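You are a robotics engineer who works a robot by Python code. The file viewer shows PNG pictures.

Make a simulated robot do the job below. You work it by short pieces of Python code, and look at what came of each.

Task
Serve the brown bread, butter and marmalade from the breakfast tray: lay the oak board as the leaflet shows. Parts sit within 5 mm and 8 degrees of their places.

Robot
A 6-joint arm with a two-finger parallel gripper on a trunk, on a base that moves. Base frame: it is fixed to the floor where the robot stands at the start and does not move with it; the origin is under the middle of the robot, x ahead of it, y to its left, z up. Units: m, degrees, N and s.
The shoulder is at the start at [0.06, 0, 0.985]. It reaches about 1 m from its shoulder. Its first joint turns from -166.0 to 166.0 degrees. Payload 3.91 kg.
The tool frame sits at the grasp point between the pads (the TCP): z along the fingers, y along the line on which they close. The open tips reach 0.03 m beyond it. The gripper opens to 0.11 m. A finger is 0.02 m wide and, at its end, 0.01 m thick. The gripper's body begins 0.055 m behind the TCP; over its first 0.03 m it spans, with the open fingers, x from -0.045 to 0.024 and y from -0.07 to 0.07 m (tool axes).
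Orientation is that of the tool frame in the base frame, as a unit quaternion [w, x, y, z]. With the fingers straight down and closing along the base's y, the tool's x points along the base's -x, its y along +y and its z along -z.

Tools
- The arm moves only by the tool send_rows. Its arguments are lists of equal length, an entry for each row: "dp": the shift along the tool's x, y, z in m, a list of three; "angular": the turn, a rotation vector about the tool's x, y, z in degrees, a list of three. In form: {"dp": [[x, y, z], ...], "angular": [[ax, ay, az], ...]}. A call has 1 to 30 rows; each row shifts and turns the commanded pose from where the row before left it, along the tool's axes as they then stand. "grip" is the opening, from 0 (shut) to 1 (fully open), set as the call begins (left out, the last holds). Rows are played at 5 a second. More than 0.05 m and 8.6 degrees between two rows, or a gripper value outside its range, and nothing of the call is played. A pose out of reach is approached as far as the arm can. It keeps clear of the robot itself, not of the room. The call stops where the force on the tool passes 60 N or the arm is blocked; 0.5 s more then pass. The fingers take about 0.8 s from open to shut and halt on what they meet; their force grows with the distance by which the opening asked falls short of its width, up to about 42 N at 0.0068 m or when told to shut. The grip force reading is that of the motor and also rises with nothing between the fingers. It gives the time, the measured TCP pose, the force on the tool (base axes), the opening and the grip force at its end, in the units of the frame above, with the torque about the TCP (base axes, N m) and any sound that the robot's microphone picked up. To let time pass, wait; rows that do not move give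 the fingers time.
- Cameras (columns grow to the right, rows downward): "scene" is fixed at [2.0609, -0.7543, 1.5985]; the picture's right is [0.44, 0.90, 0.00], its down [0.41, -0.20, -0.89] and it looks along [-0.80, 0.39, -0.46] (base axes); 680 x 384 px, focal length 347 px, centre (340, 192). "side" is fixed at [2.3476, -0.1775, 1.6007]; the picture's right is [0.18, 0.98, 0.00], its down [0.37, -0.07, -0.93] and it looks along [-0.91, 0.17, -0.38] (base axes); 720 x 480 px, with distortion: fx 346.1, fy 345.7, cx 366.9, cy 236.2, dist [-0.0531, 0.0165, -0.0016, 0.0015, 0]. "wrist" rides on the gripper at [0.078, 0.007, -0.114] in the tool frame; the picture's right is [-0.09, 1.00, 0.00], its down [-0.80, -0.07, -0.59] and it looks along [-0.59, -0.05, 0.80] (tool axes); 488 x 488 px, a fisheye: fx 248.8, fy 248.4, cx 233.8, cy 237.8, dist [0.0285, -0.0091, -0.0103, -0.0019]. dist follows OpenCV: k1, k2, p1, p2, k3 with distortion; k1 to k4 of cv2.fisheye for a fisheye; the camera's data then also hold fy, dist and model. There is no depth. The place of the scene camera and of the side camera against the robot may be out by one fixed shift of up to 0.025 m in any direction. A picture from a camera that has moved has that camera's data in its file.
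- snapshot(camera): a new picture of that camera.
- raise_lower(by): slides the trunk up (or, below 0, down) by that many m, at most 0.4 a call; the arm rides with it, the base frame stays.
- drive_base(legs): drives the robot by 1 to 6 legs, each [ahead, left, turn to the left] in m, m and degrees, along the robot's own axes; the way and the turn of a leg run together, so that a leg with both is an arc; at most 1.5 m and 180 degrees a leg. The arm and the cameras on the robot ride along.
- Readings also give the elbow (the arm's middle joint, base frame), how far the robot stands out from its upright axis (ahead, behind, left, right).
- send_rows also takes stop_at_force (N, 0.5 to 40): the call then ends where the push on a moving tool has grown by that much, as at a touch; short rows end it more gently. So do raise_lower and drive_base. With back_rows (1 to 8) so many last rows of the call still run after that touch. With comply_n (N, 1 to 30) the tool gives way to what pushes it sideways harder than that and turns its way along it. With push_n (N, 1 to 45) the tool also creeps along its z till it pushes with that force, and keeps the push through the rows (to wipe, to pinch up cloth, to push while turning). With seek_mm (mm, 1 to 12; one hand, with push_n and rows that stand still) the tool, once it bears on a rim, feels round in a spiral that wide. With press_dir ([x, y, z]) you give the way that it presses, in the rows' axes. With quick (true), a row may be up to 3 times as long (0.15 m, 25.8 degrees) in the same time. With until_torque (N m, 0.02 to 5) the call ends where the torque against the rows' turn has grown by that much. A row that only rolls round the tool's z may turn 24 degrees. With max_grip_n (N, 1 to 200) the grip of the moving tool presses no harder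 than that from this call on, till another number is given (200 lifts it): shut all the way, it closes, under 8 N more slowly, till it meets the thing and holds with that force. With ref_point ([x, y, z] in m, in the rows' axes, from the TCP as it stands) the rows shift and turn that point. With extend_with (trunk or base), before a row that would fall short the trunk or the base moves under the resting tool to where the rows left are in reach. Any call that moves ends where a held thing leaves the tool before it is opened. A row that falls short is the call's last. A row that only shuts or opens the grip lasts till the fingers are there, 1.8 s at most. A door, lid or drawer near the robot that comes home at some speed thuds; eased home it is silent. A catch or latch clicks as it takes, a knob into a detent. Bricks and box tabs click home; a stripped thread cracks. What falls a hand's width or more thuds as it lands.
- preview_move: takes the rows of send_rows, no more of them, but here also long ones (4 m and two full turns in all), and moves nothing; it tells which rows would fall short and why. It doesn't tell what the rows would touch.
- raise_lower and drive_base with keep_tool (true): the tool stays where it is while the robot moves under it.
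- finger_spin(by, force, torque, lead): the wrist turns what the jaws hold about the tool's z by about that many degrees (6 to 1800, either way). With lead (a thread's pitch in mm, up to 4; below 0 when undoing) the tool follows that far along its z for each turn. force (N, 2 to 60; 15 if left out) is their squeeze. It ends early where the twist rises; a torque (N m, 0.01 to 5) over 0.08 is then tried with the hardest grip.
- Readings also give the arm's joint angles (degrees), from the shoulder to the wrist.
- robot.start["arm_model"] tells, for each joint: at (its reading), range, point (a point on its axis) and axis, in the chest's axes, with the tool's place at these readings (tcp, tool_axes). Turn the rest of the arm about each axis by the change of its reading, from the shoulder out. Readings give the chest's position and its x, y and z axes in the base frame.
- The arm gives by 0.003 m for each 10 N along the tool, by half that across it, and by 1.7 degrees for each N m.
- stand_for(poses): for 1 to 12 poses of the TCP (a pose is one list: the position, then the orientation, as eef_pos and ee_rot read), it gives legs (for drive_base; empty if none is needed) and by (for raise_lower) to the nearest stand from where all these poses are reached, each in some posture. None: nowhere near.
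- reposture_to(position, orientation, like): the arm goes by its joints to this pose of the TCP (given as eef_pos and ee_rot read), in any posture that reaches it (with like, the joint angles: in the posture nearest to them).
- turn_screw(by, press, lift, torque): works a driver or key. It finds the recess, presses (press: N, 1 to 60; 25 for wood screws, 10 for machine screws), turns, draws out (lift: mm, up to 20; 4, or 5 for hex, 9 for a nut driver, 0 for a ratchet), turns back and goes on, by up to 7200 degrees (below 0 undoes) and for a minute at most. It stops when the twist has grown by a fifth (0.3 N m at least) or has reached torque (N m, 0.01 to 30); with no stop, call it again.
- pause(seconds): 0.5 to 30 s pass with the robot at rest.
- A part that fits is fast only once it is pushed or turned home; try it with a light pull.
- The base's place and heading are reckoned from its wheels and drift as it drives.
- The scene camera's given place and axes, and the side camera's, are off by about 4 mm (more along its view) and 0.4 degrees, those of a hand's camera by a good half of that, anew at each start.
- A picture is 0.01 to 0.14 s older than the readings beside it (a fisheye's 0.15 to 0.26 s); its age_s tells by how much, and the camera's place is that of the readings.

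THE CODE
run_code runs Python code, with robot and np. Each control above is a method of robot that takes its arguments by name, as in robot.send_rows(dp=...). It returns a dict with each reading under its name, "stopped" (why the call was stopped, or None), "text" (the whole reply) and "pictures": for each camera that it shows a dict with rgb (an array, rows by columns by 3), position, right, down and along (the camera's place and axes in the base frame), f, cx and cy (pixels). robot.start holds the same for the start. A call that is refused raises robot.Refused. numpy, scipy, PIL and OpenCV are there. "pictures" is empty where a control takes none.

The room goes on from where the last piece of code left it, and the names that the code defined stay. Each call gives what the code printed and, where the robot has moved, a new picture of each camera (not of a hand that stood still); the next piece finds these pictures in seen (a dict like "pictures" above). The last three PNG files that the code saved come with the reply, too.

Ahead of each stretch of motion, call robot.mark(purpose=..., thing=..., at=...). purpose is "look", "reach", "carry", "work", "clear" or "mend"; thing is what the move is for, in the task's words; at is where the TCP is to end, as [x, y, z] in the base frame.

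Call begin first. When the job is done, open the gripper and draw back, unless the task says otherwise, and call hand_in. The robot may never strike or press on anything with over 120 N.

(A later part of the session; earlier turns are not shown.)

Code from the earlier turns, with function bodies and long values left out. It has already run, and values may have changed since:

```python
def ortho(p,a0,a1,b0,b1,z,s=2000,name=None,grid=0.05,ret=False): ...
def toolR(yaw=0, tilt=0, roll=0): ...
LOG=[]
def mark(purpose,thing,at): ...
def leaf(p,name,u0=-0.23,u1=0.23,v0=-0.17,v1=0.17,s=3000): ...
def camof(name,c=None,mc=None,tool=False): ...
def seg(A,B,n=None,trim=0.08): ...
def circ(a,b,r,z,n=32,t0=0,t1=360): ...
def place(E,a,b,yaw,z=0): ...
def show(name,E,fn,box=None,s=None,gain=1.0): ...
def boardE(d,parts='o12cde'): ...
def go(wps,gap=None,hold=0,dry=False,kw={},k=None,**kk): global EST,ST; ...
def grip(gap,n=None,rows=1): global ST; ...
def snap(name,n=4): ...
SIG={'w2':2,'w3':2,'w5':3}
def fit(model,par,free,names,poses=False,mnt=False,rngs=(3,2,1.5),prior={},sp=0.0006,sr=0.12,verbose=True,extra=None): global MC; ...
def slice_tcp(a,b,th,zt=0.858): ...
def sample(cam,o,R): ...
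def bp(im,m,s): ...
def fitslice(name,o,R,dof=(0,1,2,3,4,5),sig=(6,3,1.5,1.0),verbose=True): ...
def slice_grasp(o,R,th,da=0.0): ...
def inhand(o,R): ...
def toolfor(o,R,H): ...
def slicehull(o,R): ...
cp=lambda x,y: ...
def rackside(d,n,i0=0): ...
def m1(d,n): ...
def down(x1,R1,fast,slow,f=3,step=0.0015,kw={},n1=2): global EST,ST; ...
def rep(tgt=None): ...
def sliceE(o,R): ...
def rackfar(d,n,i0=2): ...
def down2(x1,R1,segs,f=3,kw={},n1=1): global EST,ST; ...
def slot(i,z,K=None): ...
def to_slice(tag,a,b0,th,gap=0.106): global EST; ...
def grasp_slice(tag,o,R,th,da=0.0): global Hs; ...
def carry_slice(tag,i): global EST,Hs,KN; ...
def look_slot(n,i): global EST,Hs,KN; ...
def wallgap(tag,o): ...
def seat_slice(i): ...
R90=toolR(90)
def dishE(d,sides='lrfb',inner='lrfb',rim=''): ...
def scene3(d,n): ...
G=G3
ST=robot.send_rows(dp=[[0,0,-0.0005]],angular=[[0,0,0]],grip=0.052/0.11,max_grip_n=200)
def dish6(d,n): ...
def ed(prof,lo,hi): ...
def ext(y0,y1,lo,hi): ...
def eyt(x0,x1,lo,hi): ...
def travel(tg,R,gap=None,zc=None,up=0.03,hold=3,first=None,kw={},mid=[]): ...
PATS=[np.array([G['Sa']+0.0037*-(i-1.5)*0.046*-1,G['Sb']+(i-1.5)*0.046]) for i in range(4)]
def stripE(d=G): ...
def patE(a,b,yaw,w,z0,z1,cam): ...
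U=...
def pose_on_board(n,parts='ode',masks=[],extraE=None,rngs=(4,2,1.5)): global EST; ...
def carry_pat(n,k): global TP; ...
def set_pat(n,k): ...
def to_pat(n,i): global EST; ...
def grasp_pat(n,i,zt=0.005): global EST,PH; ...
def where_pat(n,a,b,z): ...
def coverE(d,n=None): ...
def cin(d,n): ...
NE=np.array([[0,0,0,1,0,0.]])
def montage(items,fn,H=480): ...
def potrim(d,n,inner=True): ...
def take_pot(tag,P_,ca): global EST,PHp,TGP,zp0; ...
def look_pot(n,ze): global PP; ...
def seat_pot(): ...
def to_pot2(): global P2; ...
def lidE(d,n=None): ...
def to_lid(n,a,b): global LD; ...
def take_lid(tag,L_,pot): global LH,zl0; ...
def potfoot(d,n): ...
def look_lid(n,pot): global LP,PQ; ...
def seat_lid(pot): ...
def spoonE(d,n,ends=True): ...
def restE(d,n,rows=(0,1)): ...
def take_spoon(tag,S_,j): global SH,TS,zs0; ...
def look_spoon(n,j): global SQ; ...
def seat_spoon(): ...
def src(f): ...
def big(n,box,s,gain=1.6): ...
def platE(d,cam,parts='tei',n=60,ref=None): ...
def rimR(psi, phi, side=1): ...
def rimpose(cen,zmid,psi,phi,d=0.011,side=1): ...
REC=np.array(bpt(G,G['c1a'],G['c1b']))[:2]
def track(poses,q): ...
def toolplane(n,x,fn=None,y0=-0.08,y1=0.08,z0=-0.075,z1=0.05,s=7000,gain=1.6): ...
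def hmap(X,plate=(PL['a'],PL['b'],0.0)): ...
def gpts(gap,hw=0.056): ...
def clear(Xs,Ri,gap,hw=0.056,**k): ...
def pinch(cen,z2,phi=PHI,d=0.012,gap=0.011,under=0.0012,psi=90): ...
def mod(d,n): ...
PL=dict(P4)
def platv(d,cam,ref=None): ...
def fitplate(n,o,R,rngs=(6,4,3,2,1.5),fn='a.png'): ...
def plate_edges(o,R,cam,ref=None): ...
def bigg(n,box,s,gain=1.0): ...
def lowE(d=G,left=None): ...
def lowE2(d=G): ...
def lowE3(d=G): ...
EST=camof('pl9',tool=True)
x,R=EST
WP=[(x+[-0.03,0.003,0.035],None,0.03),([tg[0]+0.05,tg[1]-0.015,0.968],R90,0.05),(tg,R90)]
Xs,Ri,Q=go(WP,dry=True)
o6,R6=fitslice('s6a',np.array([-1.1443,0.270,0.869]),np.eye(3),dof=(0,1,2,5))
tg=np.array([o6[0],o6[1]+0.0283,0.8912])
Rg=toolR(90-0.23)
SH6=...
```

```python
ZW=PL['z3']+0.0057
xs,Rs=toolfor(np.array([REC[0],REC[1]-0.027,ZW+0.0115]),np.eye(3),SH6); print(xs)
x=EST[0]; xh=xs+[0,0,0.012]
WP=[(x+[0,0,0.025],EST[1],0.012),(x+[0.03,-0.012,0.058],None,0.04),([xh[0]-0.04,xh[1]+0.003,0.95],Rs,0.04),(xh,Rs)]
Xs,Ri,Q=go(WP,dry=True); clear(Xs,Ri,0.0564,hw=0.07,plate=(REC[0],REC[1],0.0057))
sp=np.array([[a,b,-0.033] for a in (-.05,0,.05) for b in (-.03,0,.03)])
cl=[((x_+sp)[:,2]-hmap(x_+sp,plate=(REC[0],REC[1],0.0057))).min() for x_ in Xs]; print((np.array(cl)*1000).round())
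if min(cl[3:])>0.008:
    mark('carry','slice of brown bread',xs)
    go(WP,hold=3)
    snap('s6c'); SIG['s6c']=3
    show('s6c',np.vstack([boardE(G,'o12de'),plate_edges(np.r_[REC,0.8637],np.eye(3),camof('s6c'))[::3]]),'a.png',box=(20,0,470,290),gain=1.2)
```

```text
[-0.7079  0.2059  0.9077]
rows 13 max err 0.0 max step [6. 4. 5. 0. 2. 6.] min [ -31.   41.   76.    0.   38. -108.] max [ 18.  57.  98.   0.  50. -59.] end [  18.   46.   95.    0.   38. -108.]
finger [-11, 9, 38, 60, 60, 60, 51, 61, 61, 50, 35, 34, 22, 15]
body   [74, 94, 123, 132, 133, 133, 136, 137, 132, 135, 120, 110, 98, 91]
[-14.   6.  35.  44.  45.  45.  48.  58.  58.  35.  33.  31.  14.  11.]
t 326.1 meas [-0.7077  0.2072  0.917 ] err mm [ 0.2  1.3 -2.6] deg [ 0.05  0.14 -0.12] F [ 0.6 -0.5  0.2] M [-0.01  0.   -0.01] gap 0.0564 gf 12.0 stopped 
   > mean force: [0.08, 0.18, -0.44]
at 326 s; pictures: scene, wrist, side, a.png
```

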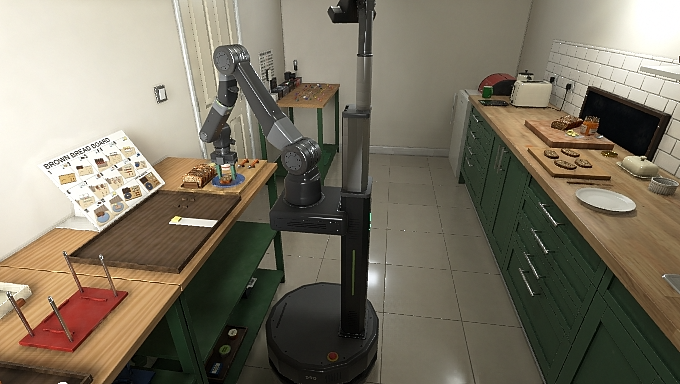

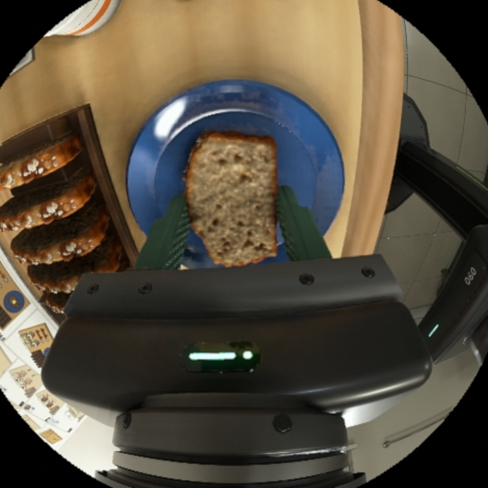

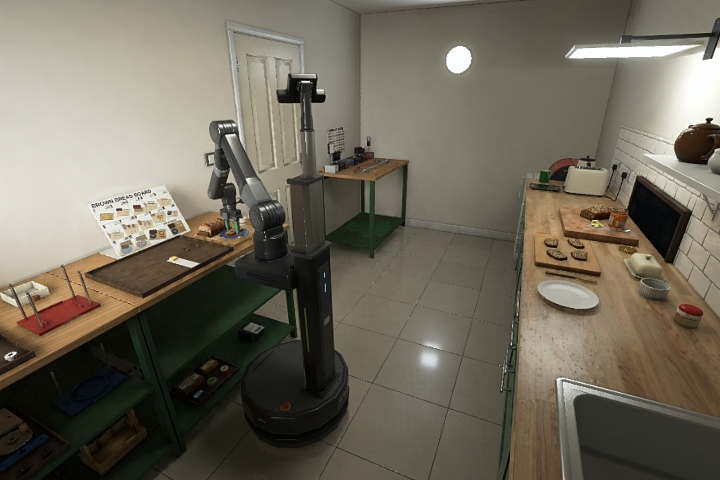

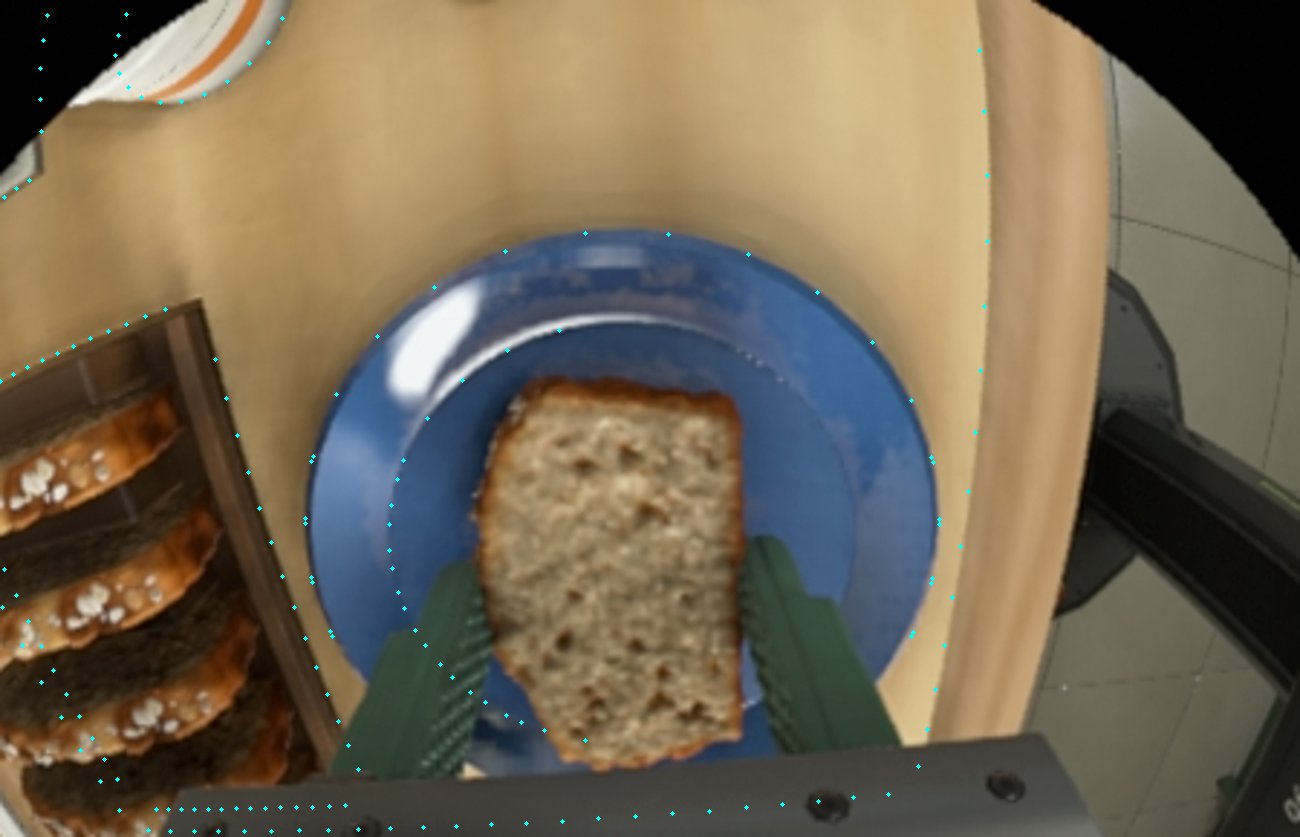

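```python
def topE(d=G):
    x1=d['r1a']+d['r1w']/2; y0=d['r1b']-d['r1h']/2
    E=[seg([x1,y0,0],[x1-0.13,y0,0],16,0.03),seg([x1,y0,0],[x1,y0+0.07,0],10),seg([-0.17,-d['Bh']/2,0],[0.04,-d['Bh']/2,0],24,0.03),circ(d['c2a'],d['c2b'],d['c2r'],0,10,t0=160,t1=270)]
    return place(np.vstack(E),d['Ba'],d['Bb'],d['By'],d['Bz'])
def plateTop(d,cam):
    return np.vstack([circ(d['a'],d['b'],PL['r2'],PL['z2']+d['dz'],n=60,t0=-110,t1=110),circ(d['a'],d['b'],PL['r3'],PL['z3']+d['dz'],n=40,t0=-110,t1=110)])
fit(lambda d,n:topE(),G,[],['s6c'],poses=True,rngs=(3,2,1.5),sr=0.04)
EST=camof('s6c',tool=True); print(EST[0])
PB=fit(lambda d,n:plateTop(d,None),dict(a=REC[0],b=REC[1],dz=0.0057),['a','b','dz'],['s6c'],rngs=(3,2,1.5))
oc,Rc=fitslice('s6c',EST[0]+EST[1]@SH6[0],EST[1]@SH6[1],dof=(0,1,2,3,4,5)); print(inhand(oc,Rc)[0],SH6[0])
oc,Rc=fitslice('s6c',EST[0]+EST[1]@SH6[0],EST[1]@SH6[1],dof=(0,1,2,5)); print(inhand(oc,Rc)[0],SH6[0],'REC',REC)
show('s6c',np.vstack([topE(),plateTop(PB,None)]),'a.png',box=(20,0,470,290),gain=1.2)
```

```text
[('s6c', 58, 0.08)]
   s6c [ 0.4  0.8 -0.3] [-0.01  0.02 -0.04]
[-0.7074  0.2074  0.9178]
a=-0.7082(0.1) b=0.2056(0.1) dz=0.0051(0.2)
[('s6c', 96, 0.14)]
s6c slice base mid [-0.7081  0.1793  0.897 ] rot vs guess (slice axes) [ 0.2  -0.69 -0.07] ncc 0.97 seen 0.96
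[-0.0005  0.0281  0.0208] [-0.0009  0.0281  0.0215]
s6c slice base mid [-0.7084  0.1794  0.8963] rot vs guess (slice axes) [-0.   -0.   -0.03] ncc 0.97 seen 0.97
[-0.0009  0.0281  0.0215] [-0.0009  0.0281  0.0215] REC [-0.7088  0.2048]
at 326 s; pictures: a.png
```

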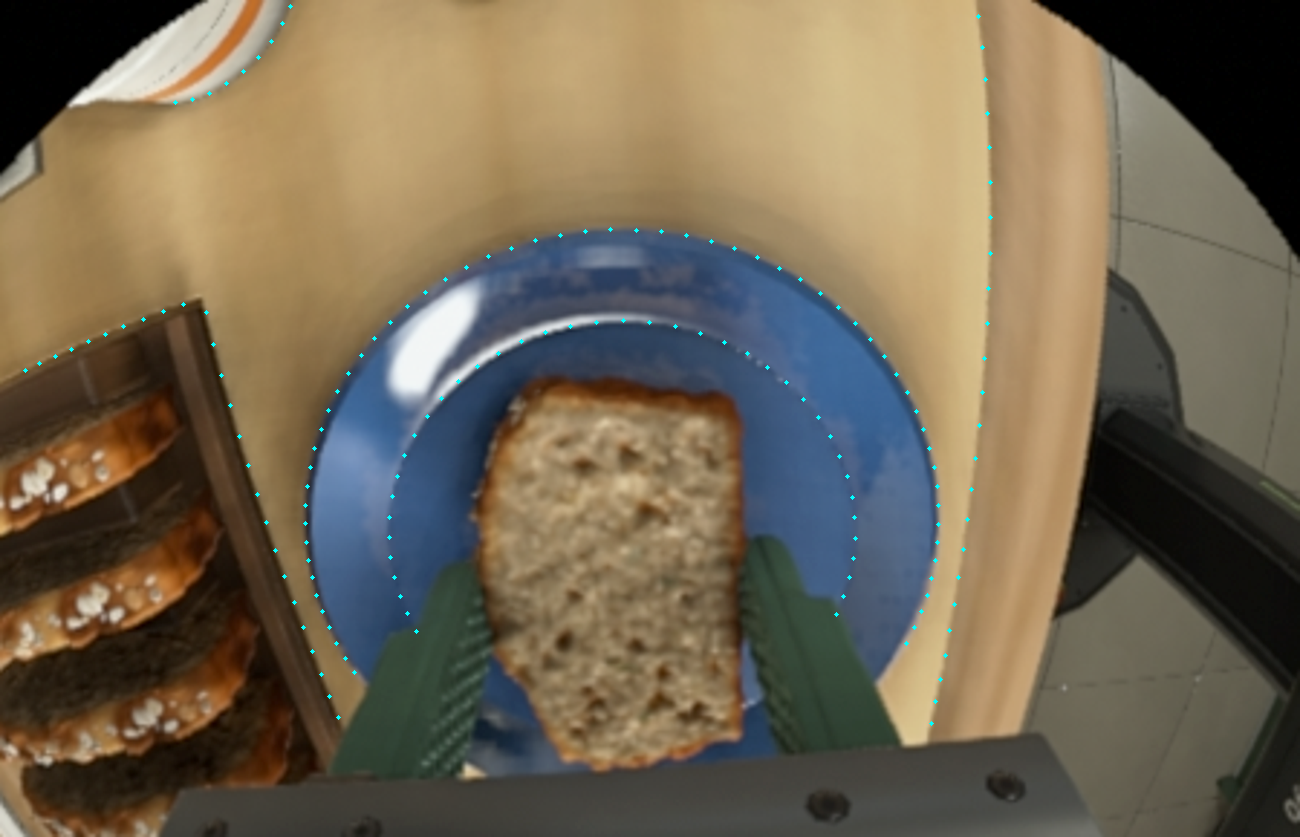

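```python
x1=EST[0]+[0.0005,-0.0012,-0.005]
down2(x1,EST[1],[(0.008,0.002)],f=3)
snap('s6d'); SIG['s6d']=3
fit(lambda d,n:topE(),G,[],['s6d'],poses=True,rngs=(3,2,1.5),sr=0.04)
xe,Re=camof('s6d',tool=True); print(xe)
od,Rd=fitslice('s6d',xe+Re@SH6[0],Re@SH6[1],dof=(0,1,2,5)); print('from plate centre',od[:2]-REC)
```

```text
t 327.9 meas [-0.7075  0.2048  0.9086] err mm [-0.6 -1.5  3.8] deg [-0.11  0.07 -0.04] F [ 0.4 -0.1 -0.3] M [0.05 0.01 0.  ] gap 0.0564 gf 11.8 stopped stopped in row 6: the force on the tool changed by as much as was asked; th
EST [-0.7069  0.2062  0.9094]

[('s6d', 56, 0.07)]
   s6d [-1.6 -0.2 -1. ] [-0.02  0.04 -0.05]
[-0.7085  0.206   0.9084]
s6d slice base mid [-0.7095  0.1779  0.8869] rot vs guess (slice axes) [ 0.   -0.   -0.03] ncc 0.97 seen 0.96
from plate centre [-0.0007 -0.0268]
at 328 s; pictures: scene, wrist, side
```

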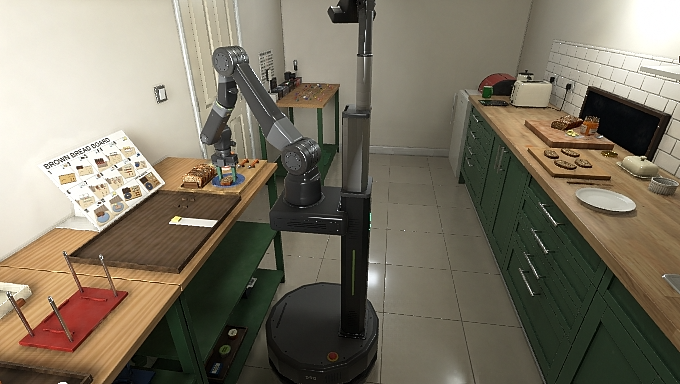

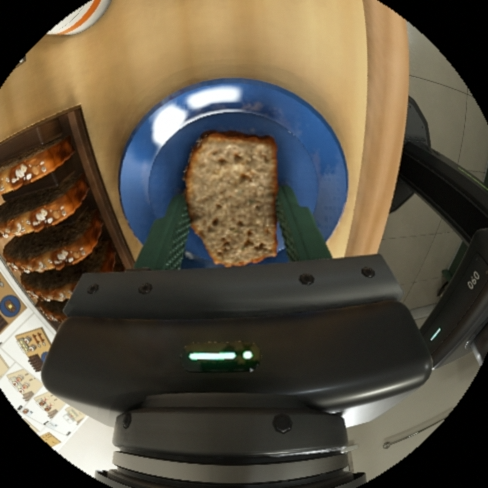

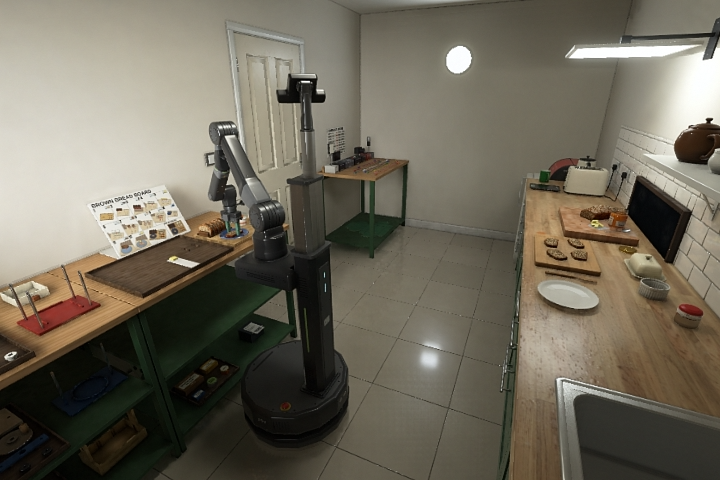

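```python
EST=(xe,Re)
mark('clear','slice of brown bread',EST[0]+[0,0,0.03])
grip(0.068,n=200)
print(PATS[3],U)
tg=np.r_[PATS[3],0.922]; x=EST[0]
WP=[(x+[0,0,0.028],EST[1],0.012),(x+[-0.03,0.002,0.05],None,0.035),([tg[0]+0.035,tg[1]-0.006,0.958],R90,0.04),(tg,R90)]
Xs,Ri,Q=go(WP,dry=True); clear(Xs,Ri,0.068,hw=0.07,plate=(REC[0],REC[1],0.0057))
mark('reach','butter pat',[tg[0],tg[1],0.894])
go(WP,hold=3)
n='b4a'; snap(n); SIG[n]=3
fit(lambda d,n:stripE(),G,[],[n],poses=True,rngs=(3,2,1.5),sr=0.04)
P_=fit(lambda d,m:patE(d['a'],d['b'],d['y'],U['w'],G['Sz'],U['z1'],camof(m)),dict(a=U['a3'],b=U['b3'],y=0.),['a','b','y'],[n],rngs=(3,2),prior=dict(y=0.05))
show(n,np.vstack([stripE(),patE(P_['a'],P_['b'],P_['y'],U['w'],G['Sz'],U['z1'],camof(n))]),'a.png')
```

```text
t 328.7 meas [-0.7063  0.2049  0.9083] err mm [ 2.2 -1.1 -0.1] deg [-0.11  0.17 -0.05] F [ 0.8 -0.1  0.1] M [-0.01  0.02 -0.04] gap 0.0684 gf 0.0 stopped 
   > mean force: [-0.07, -0.31, -0.54]
[-1.0472  0.2691] {'w': np.float64(0.026636125197917672), 'z1': np.float64(0.869904553995596), 'a0': np.float64(-1.047635946721946), 'b0': np.float64(0.13156034702335717), 'a1': np.float64(-1.0472458555341408), 'b1': np.float64(0.17741185731006912), 'a2': np.float64(-1.0473866872752728), 'b2': np.float64(0.22356549072094895), 'a3': np.float64(-1.0469414826746348), 'b3': np.float64(0.2698464186344805)}
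rows 11 max err 0.0 max step [6. 4. 2. 0. 3. 6.] min [ -23.   40.   88.   -0.   37. -107.] max [ 18.  49.  98.   0.  45. -66.] end [-23.  49.  88.  -0.  43. -66.]
finger [4, 24, 48, 45, 55, 69, 60, 60, 67, 56, 42, 33]
body   [80, 100, 125, 130, 140, 145, 145, 145, 140, 141, 115, 106]
t 332.2 meas [-1.046   0.2645  0.9224] err mm [ 1.2 -4.5  0.4] deg [-0.22 -0.17  0.22] F [-0.2 -0.1 -0.2] M [-0.04  0.02 -0.01] gap 0.0684 gf 0.1 stopped 
   > mean force: [0.29, 0.22, 0.21]

[('b4a', 53, 0.16)]
   b4a [-2.2  0.9 -1. ] [0.05 0.04 0.01]
a=-1.0468(0.2) b=0.2685(0.2) y=-0.0214(24.4)
[('b4a', 28, 0.22)]
at 332 s; pictures: scene, wrist, side, a.png
```

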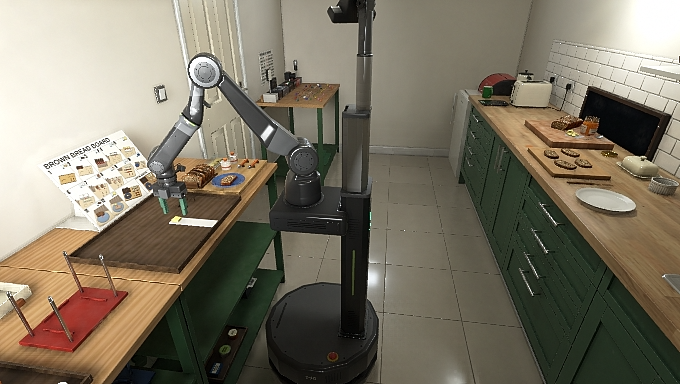

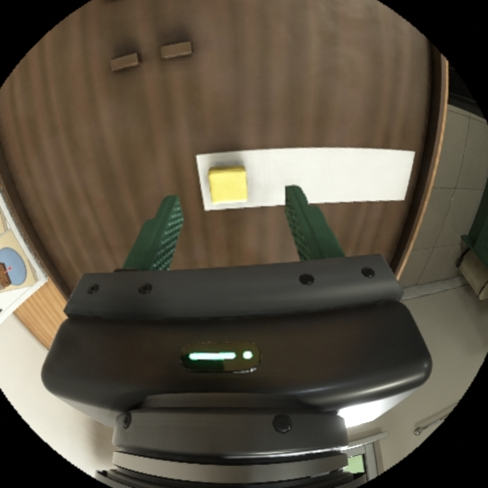

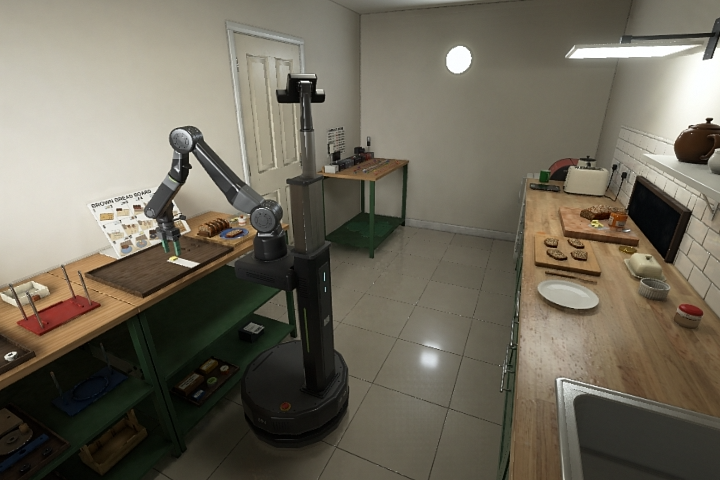

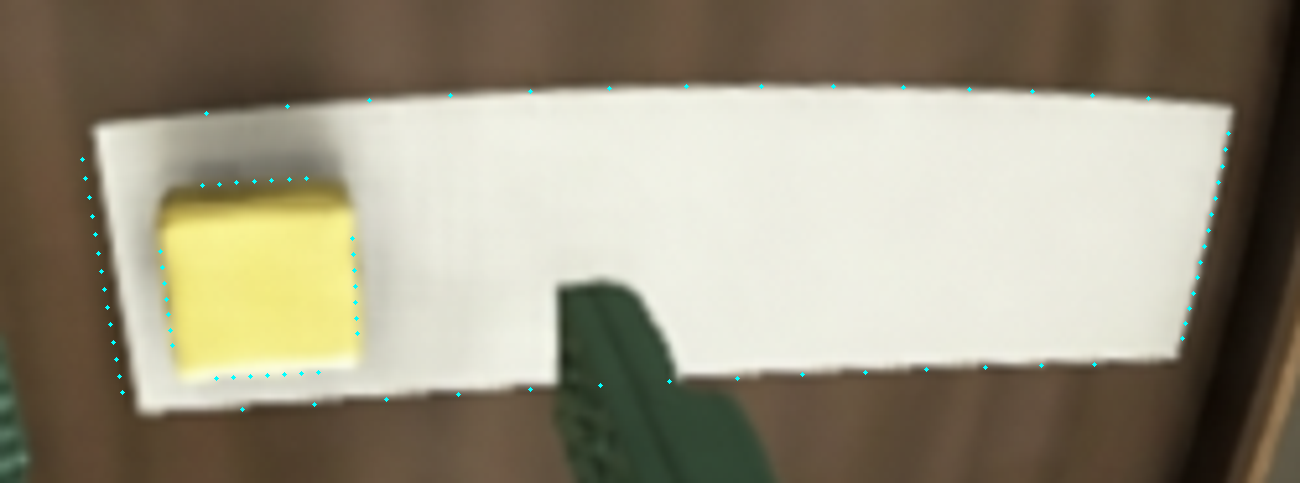

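```python
fit(lambda d,n:stripE(),G,[],[n],poses=True,rngs=(5,4,3,2,1.5),sr=0.04)
xe,Re=camof(n,tool=True); print(xe,EST[0])
P_=fit(lambda d,m:patE(d['a'],d['b'],d['y'],U['w'],G['Sz'],U['z1'],camof(m)),dict(a=U['a3'],b=U['b3'],y=0.),['a','b','y'],[n],rngs=(3,2),prior=dict(y=0.01))
show(n,np.vstack([stripE(),patE(P_['a'],P_['b'],P_['y'],U['w'],G['Sz'],U['z1'],camof(n))]),'a.png')
EST=(np.r_[xe[:2],(xe[2]+EST[0][2])/2],Re)
tg=np.array([P_['a'],P_['b'],G['Sz']+0.005+0.03]); Rg=toolR(90+np.degrees(G['Ty']))
if np.linalg.norm(tg[:2]-[U['a3'],U['b3']])<0.003:
    go([(tg+[0,0,0.016],Rg,0.005),(tg,Rg)],gap=0.037,kw=dict(stop_at_force=3.5),k=0.3)
    if not ST['stopped']:
        grip(0,n=6)
        PH=np.array([P_['a'],P_['b'],G['Sz']])-EST[0]; print('pat bottom from TCP',PH)
        snap('b4b')
```

```text
[('b4a', 52, 0.08)]
   b4a [-1.5  2.8  1. ] [0.03 0.01 0.02]
[-1.0475  0.2673  0.9234] [-1.046   0.2645  0.9224]
a=-1.0470(0.2) b=0.2700(0.2) y=-0.0014(9.3)
[('b4a', 28, 0.25)]
t 333.9 meas [-1.0459  0.2687  0.8921] err mm [ 1.1 -1.2 -1.7] deg [ 0.2  -0.19 -0.12] F [-0.3 -1.4 -0.4] M [-0.    0.02  0.01] gap 0.0371 gf 0.2 stopped 
t 336.4 meas [-1.0457  0.2687  0.893 ] err mm [ 1.  -0.9 -0.3] deg [ 0.04 -0.09 -0.06] F [-0.2 -0.3  0.2] M [ 0.   -0.04  0.  ] gap 0.027 gf 5.3 stopped 
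   > mean force: [-0.05, 0.04, 0.1]
pat bottom from TCP [-0.0003  0.0004 -0.0345]
at 336 s; pictures: scene, wrist, side, a.png
```

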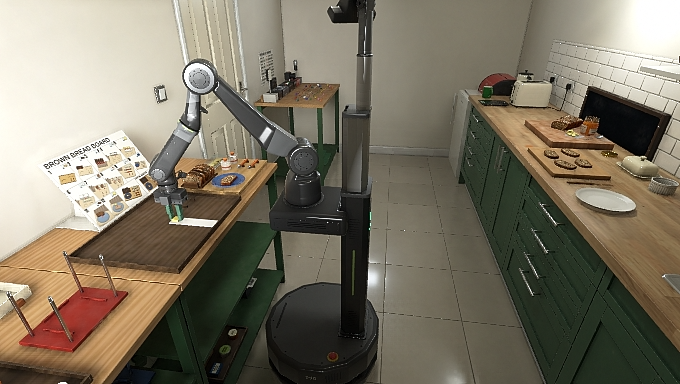

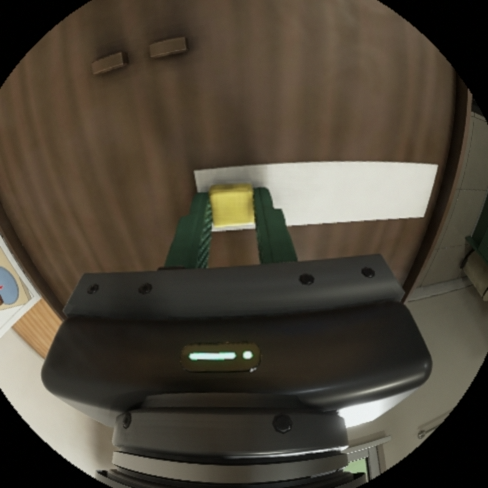

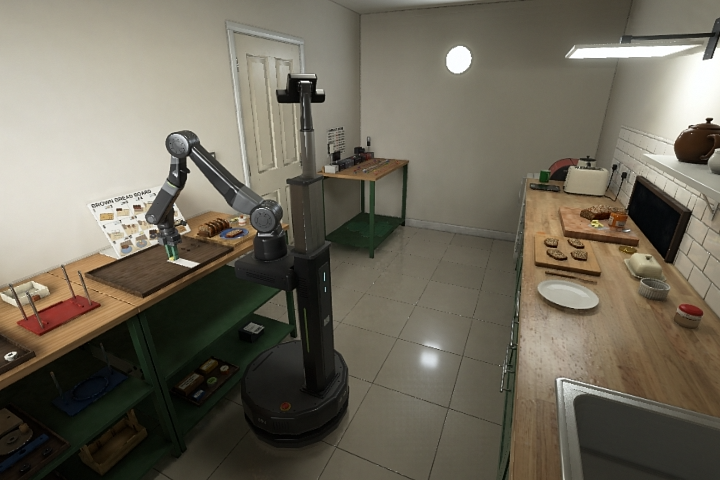

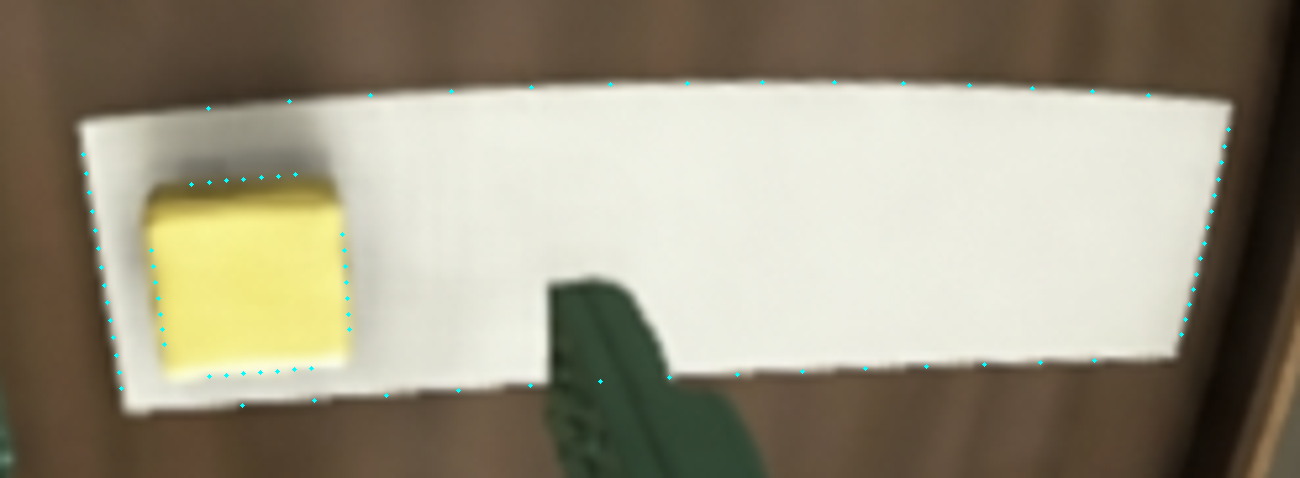

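```python
xs=np.r_[REC+[0.0,-0.0002],0.8868]-PH; xh=xs+[0,0,0.011]; x=EST[0]
WP=[(x+[0,0,0.025],EST[1],0.012),(x+[0.03,-0.008,0.06],None,0.035),([xh[0]-0.04,xh[1]+0.004,0.96],R90,0.04),(xh,R90)]
Xs,Ri,Q=go(WP,dry=True); clear(Xs,Ri,0.027,hw=0.07,plate=(REC[0],REC[1],0.0057))
mark('carry','butter pat',xs)
go(WP,hold=3)
n='b4c'; snap(n); SIG[n]=3
fit(lambda d,n:topE(),G,[],[n],poses=True,rngs=(5,3,2,1.5),sr=0.04)
EST=camof(n,tool=True); print(EST[0])
PB=fit(lambda d,n:plateTop(d,None),dict(a=REC[0],b=REC[1],dz=0.0053),['a','b','dz'],[n],rngs=(3,2,1.5))
pp=EST[0]+PH
Pq=where_pat(n,pp[0],pp[1],pp[2]); print('pat',pp)
show(n,np.vstack([topE(),plateTop(PB,None),sliceE(od,Rd),patE(Pq['a'],Pq['b'],Pq['y'],U['w'],pp[2],pp[2]+.0105,camof(n))]),'a.png',box=(60,40,420,290),gain=1.2)
```

```text
rows 11 max err 0.0 max step [6. 4. 3. 0. 2. 6.] min [ -23.   40.   88.   -0.   40. -107.] max [ 18.  52.  98.   0.  44. -66.] end [  18.   45.   95.    0.   40. -107.]
finger [-8, 12, 41, 65, 66, 67, 69, 59, 45, 45, 34, 28]
body   [77, 97, 126, 150, 142, 143, 139, 144, 129, 121, 111, 103]
t 340.1 meas [-0.7073  0.2048  0.9302] err mm [ 1.2  0.6 -2.1] deg [ 0.14  0.16 -0.25] F [ 0.  -0.4 -0.6] M [ 0.   -0.02  0.01] gap 0.027 gf 5.7 stopped 
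   > mean force: [-0.07, 0.15, 0.02]

[('b4c', 59, 0.06)]
   b4c [-0.6  0.8 -0.8] [-0.    0.04 -0.09]
[-0.7084  0.2054  0.9302]
a=-0.7082(0.1) b=0.2056(0.1) dz=0.0050(0.3)
[('b4c', 100, 0.13)]
a=-0.7100(0.6) b=0.2059(20.0) y=-0.0278(36.1)
[('b4c', 14, 0.23)]
pat [-0.7087  0.2057  0.8957]
at 340 s; pictures: scene, wrist, side, a.png
```

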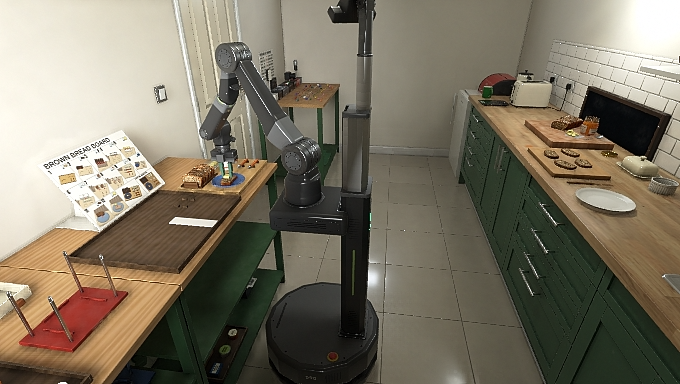

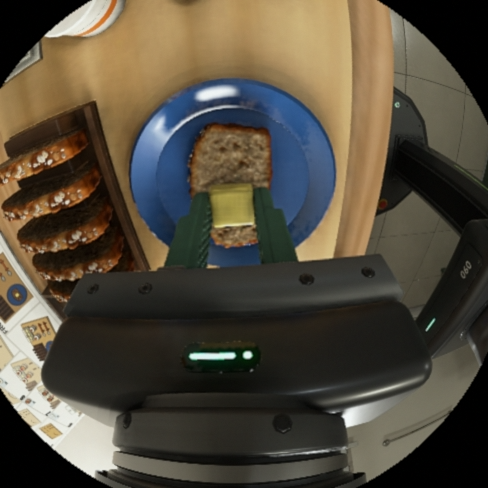

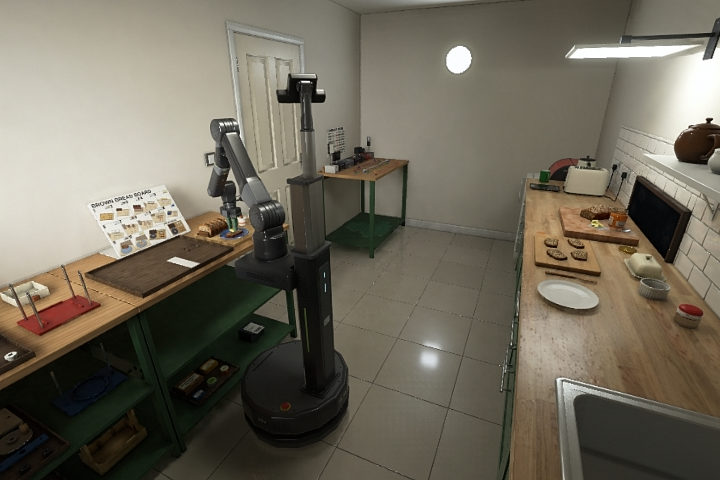

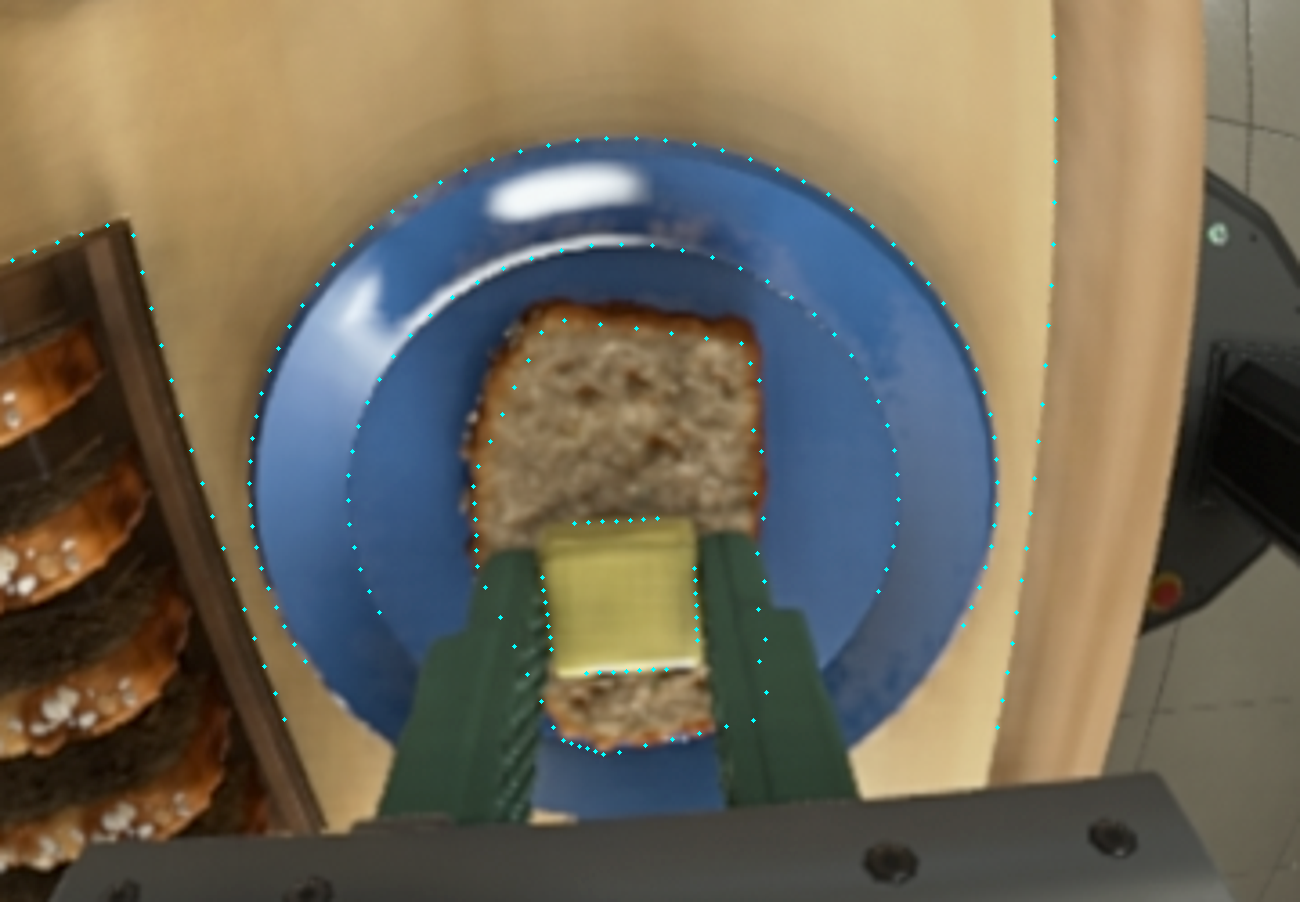

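```python
x1=EST[0]+[0.0017,-0.0005,-0.004]
down2(x1,EST[1],[(0.0075,0.0015)],f=2.5)
n='b4d'; snap(n); SIG[n]=3
fit(lambda d,n:topE(),G,[],[n],poses=True,rngs=(4,3,2,1.5),sr=0.04)
xe,Re=camof(n,tool=True); pp=xe+PH; print(xe,'pat bottom',pp)
Pq=where_pat(n,pp[0],pp[1],pp[2])
```

```text
t 341.8 meas [-0.7052  0.2028  0.9221] err mm [ 1.5 -2.1  3.3] deg [0.05 0.03 0.01] F [ 1.4  0.5 -0.5] M [ 0.01  0.02 -0.01] gap 0.027 gf 5.7 stopped stopped in row 6: the force on the tool changed by as much as was asked; th
EST [-0.7067  0.2049  0.9221]

[('b4d', 59, 0.07)]
   b4d [-0.5 -0.8 -0.3] [-0.02  0.04 -0.04]
[-0.7072  0.2041  0.9218] pat bottom [-0.7075  0.2045  0.8873]
a=-0.7089(0.4) b=0.2045(20.0) y=-0.0176(32.1)
[('b4d', 14, 0.15)]
at 342 s; pictures: scene, wrist, side
```

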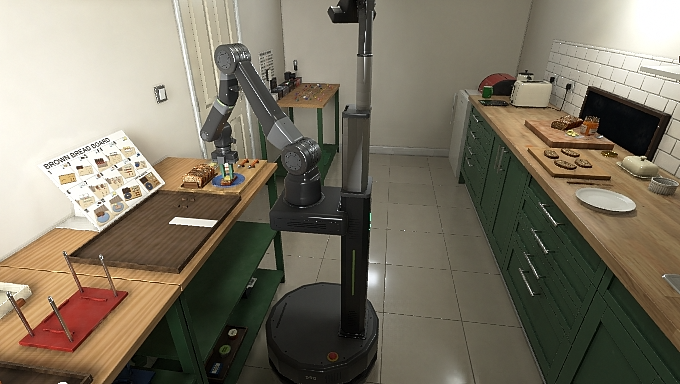

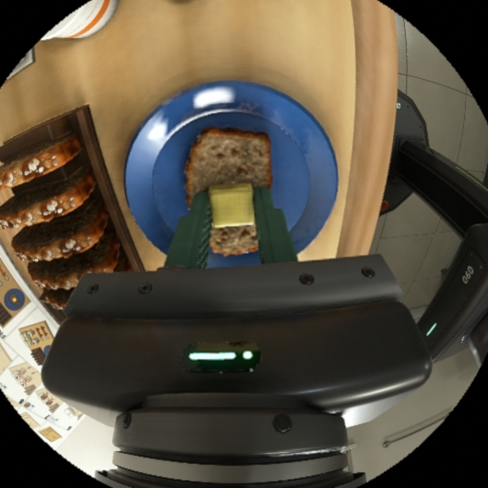

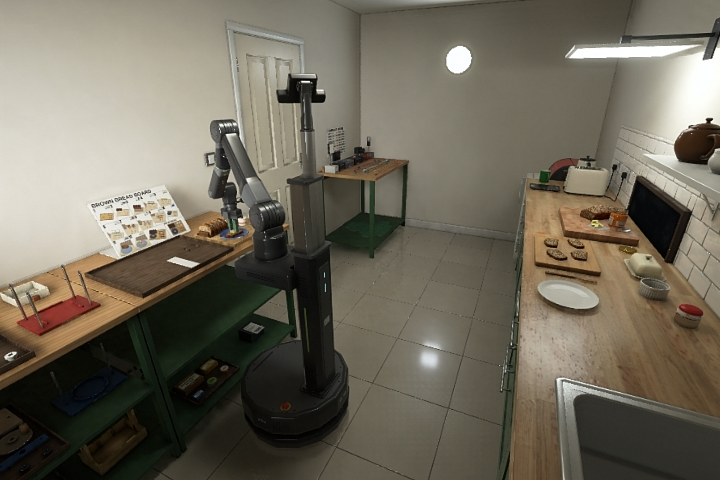

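```python
EST=(xe,Re); x=EST[0]; tg=np.array([-0.60,0.245,1.09])
WP=[(x+[0,0,0.05],R90,0.03),(tg,R90)]
Xs,Ri,Q=go(WP,dry=True); clear(Xs,Ri,0.11,hw=0.07,plate=(REC[0],REC[1],0.0057))
mark('clear','butter pat',tg)
grip(0.042,n=200)
go(WP,gap=0.11,hold=3)
n='fin'; snap(n,8); SIG[n]=3
fit(lambda d,n:boardE(G,'o'),G,[],[n],poses=True,rngs=(4,3,2,1.5),sr=0.04)
show(n,NE,'a.png',box=(80,0,400,280),gain=1.2)
ortho(camof(n),-0.82,-0.40,0.10,0.43,0.885,s=3000,name='b.png',grid=0);
```

```text
rows 7 max err 0.0 max step [3. 3. 6. 0. 7. 3.] min [  18.   38.   72.   -0.   39. -117.] max [  27.   46.   95.    0.   69. -107.] end [  27.   39.   72.   -0.   69. -117.]
finger [12, 32, 66, 98, 112, 105, 182, 190]
body   [93, 113, 150, 188, 167, 190, 206, 213]
t 342.6 meas [-0.7051  0.2031  0.9218] err mm [ 2. -1.  0.] deg [0.05 0.06 0.06] F [-0.7  0.1  0.5] M [-0.01 -0.06  0.  ] gap 0.0422 gf 0.1 stopped 
   > mean force: [0.02, -0.06, 0.16]
t 344.7 meas [-0.5996  0.2446  1.0902] err mm [ 0.4 -0.4  0.2] deg [-0.03  0.34  0.08] F [ 0.3 -0.3 -0.1] M [-0.01 -0.03  0.04] gap 0.1097 gf 0.1 stopped 
   > mean force: [0.04, 0.1, 0.07]

[('fin', 64, 0.09)]
   fin [-0.8  0.1 -0.5] [-0.01  0.07  0.03]
at 345 s; pictures: scene, wrist, side, a.png, b.png
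```

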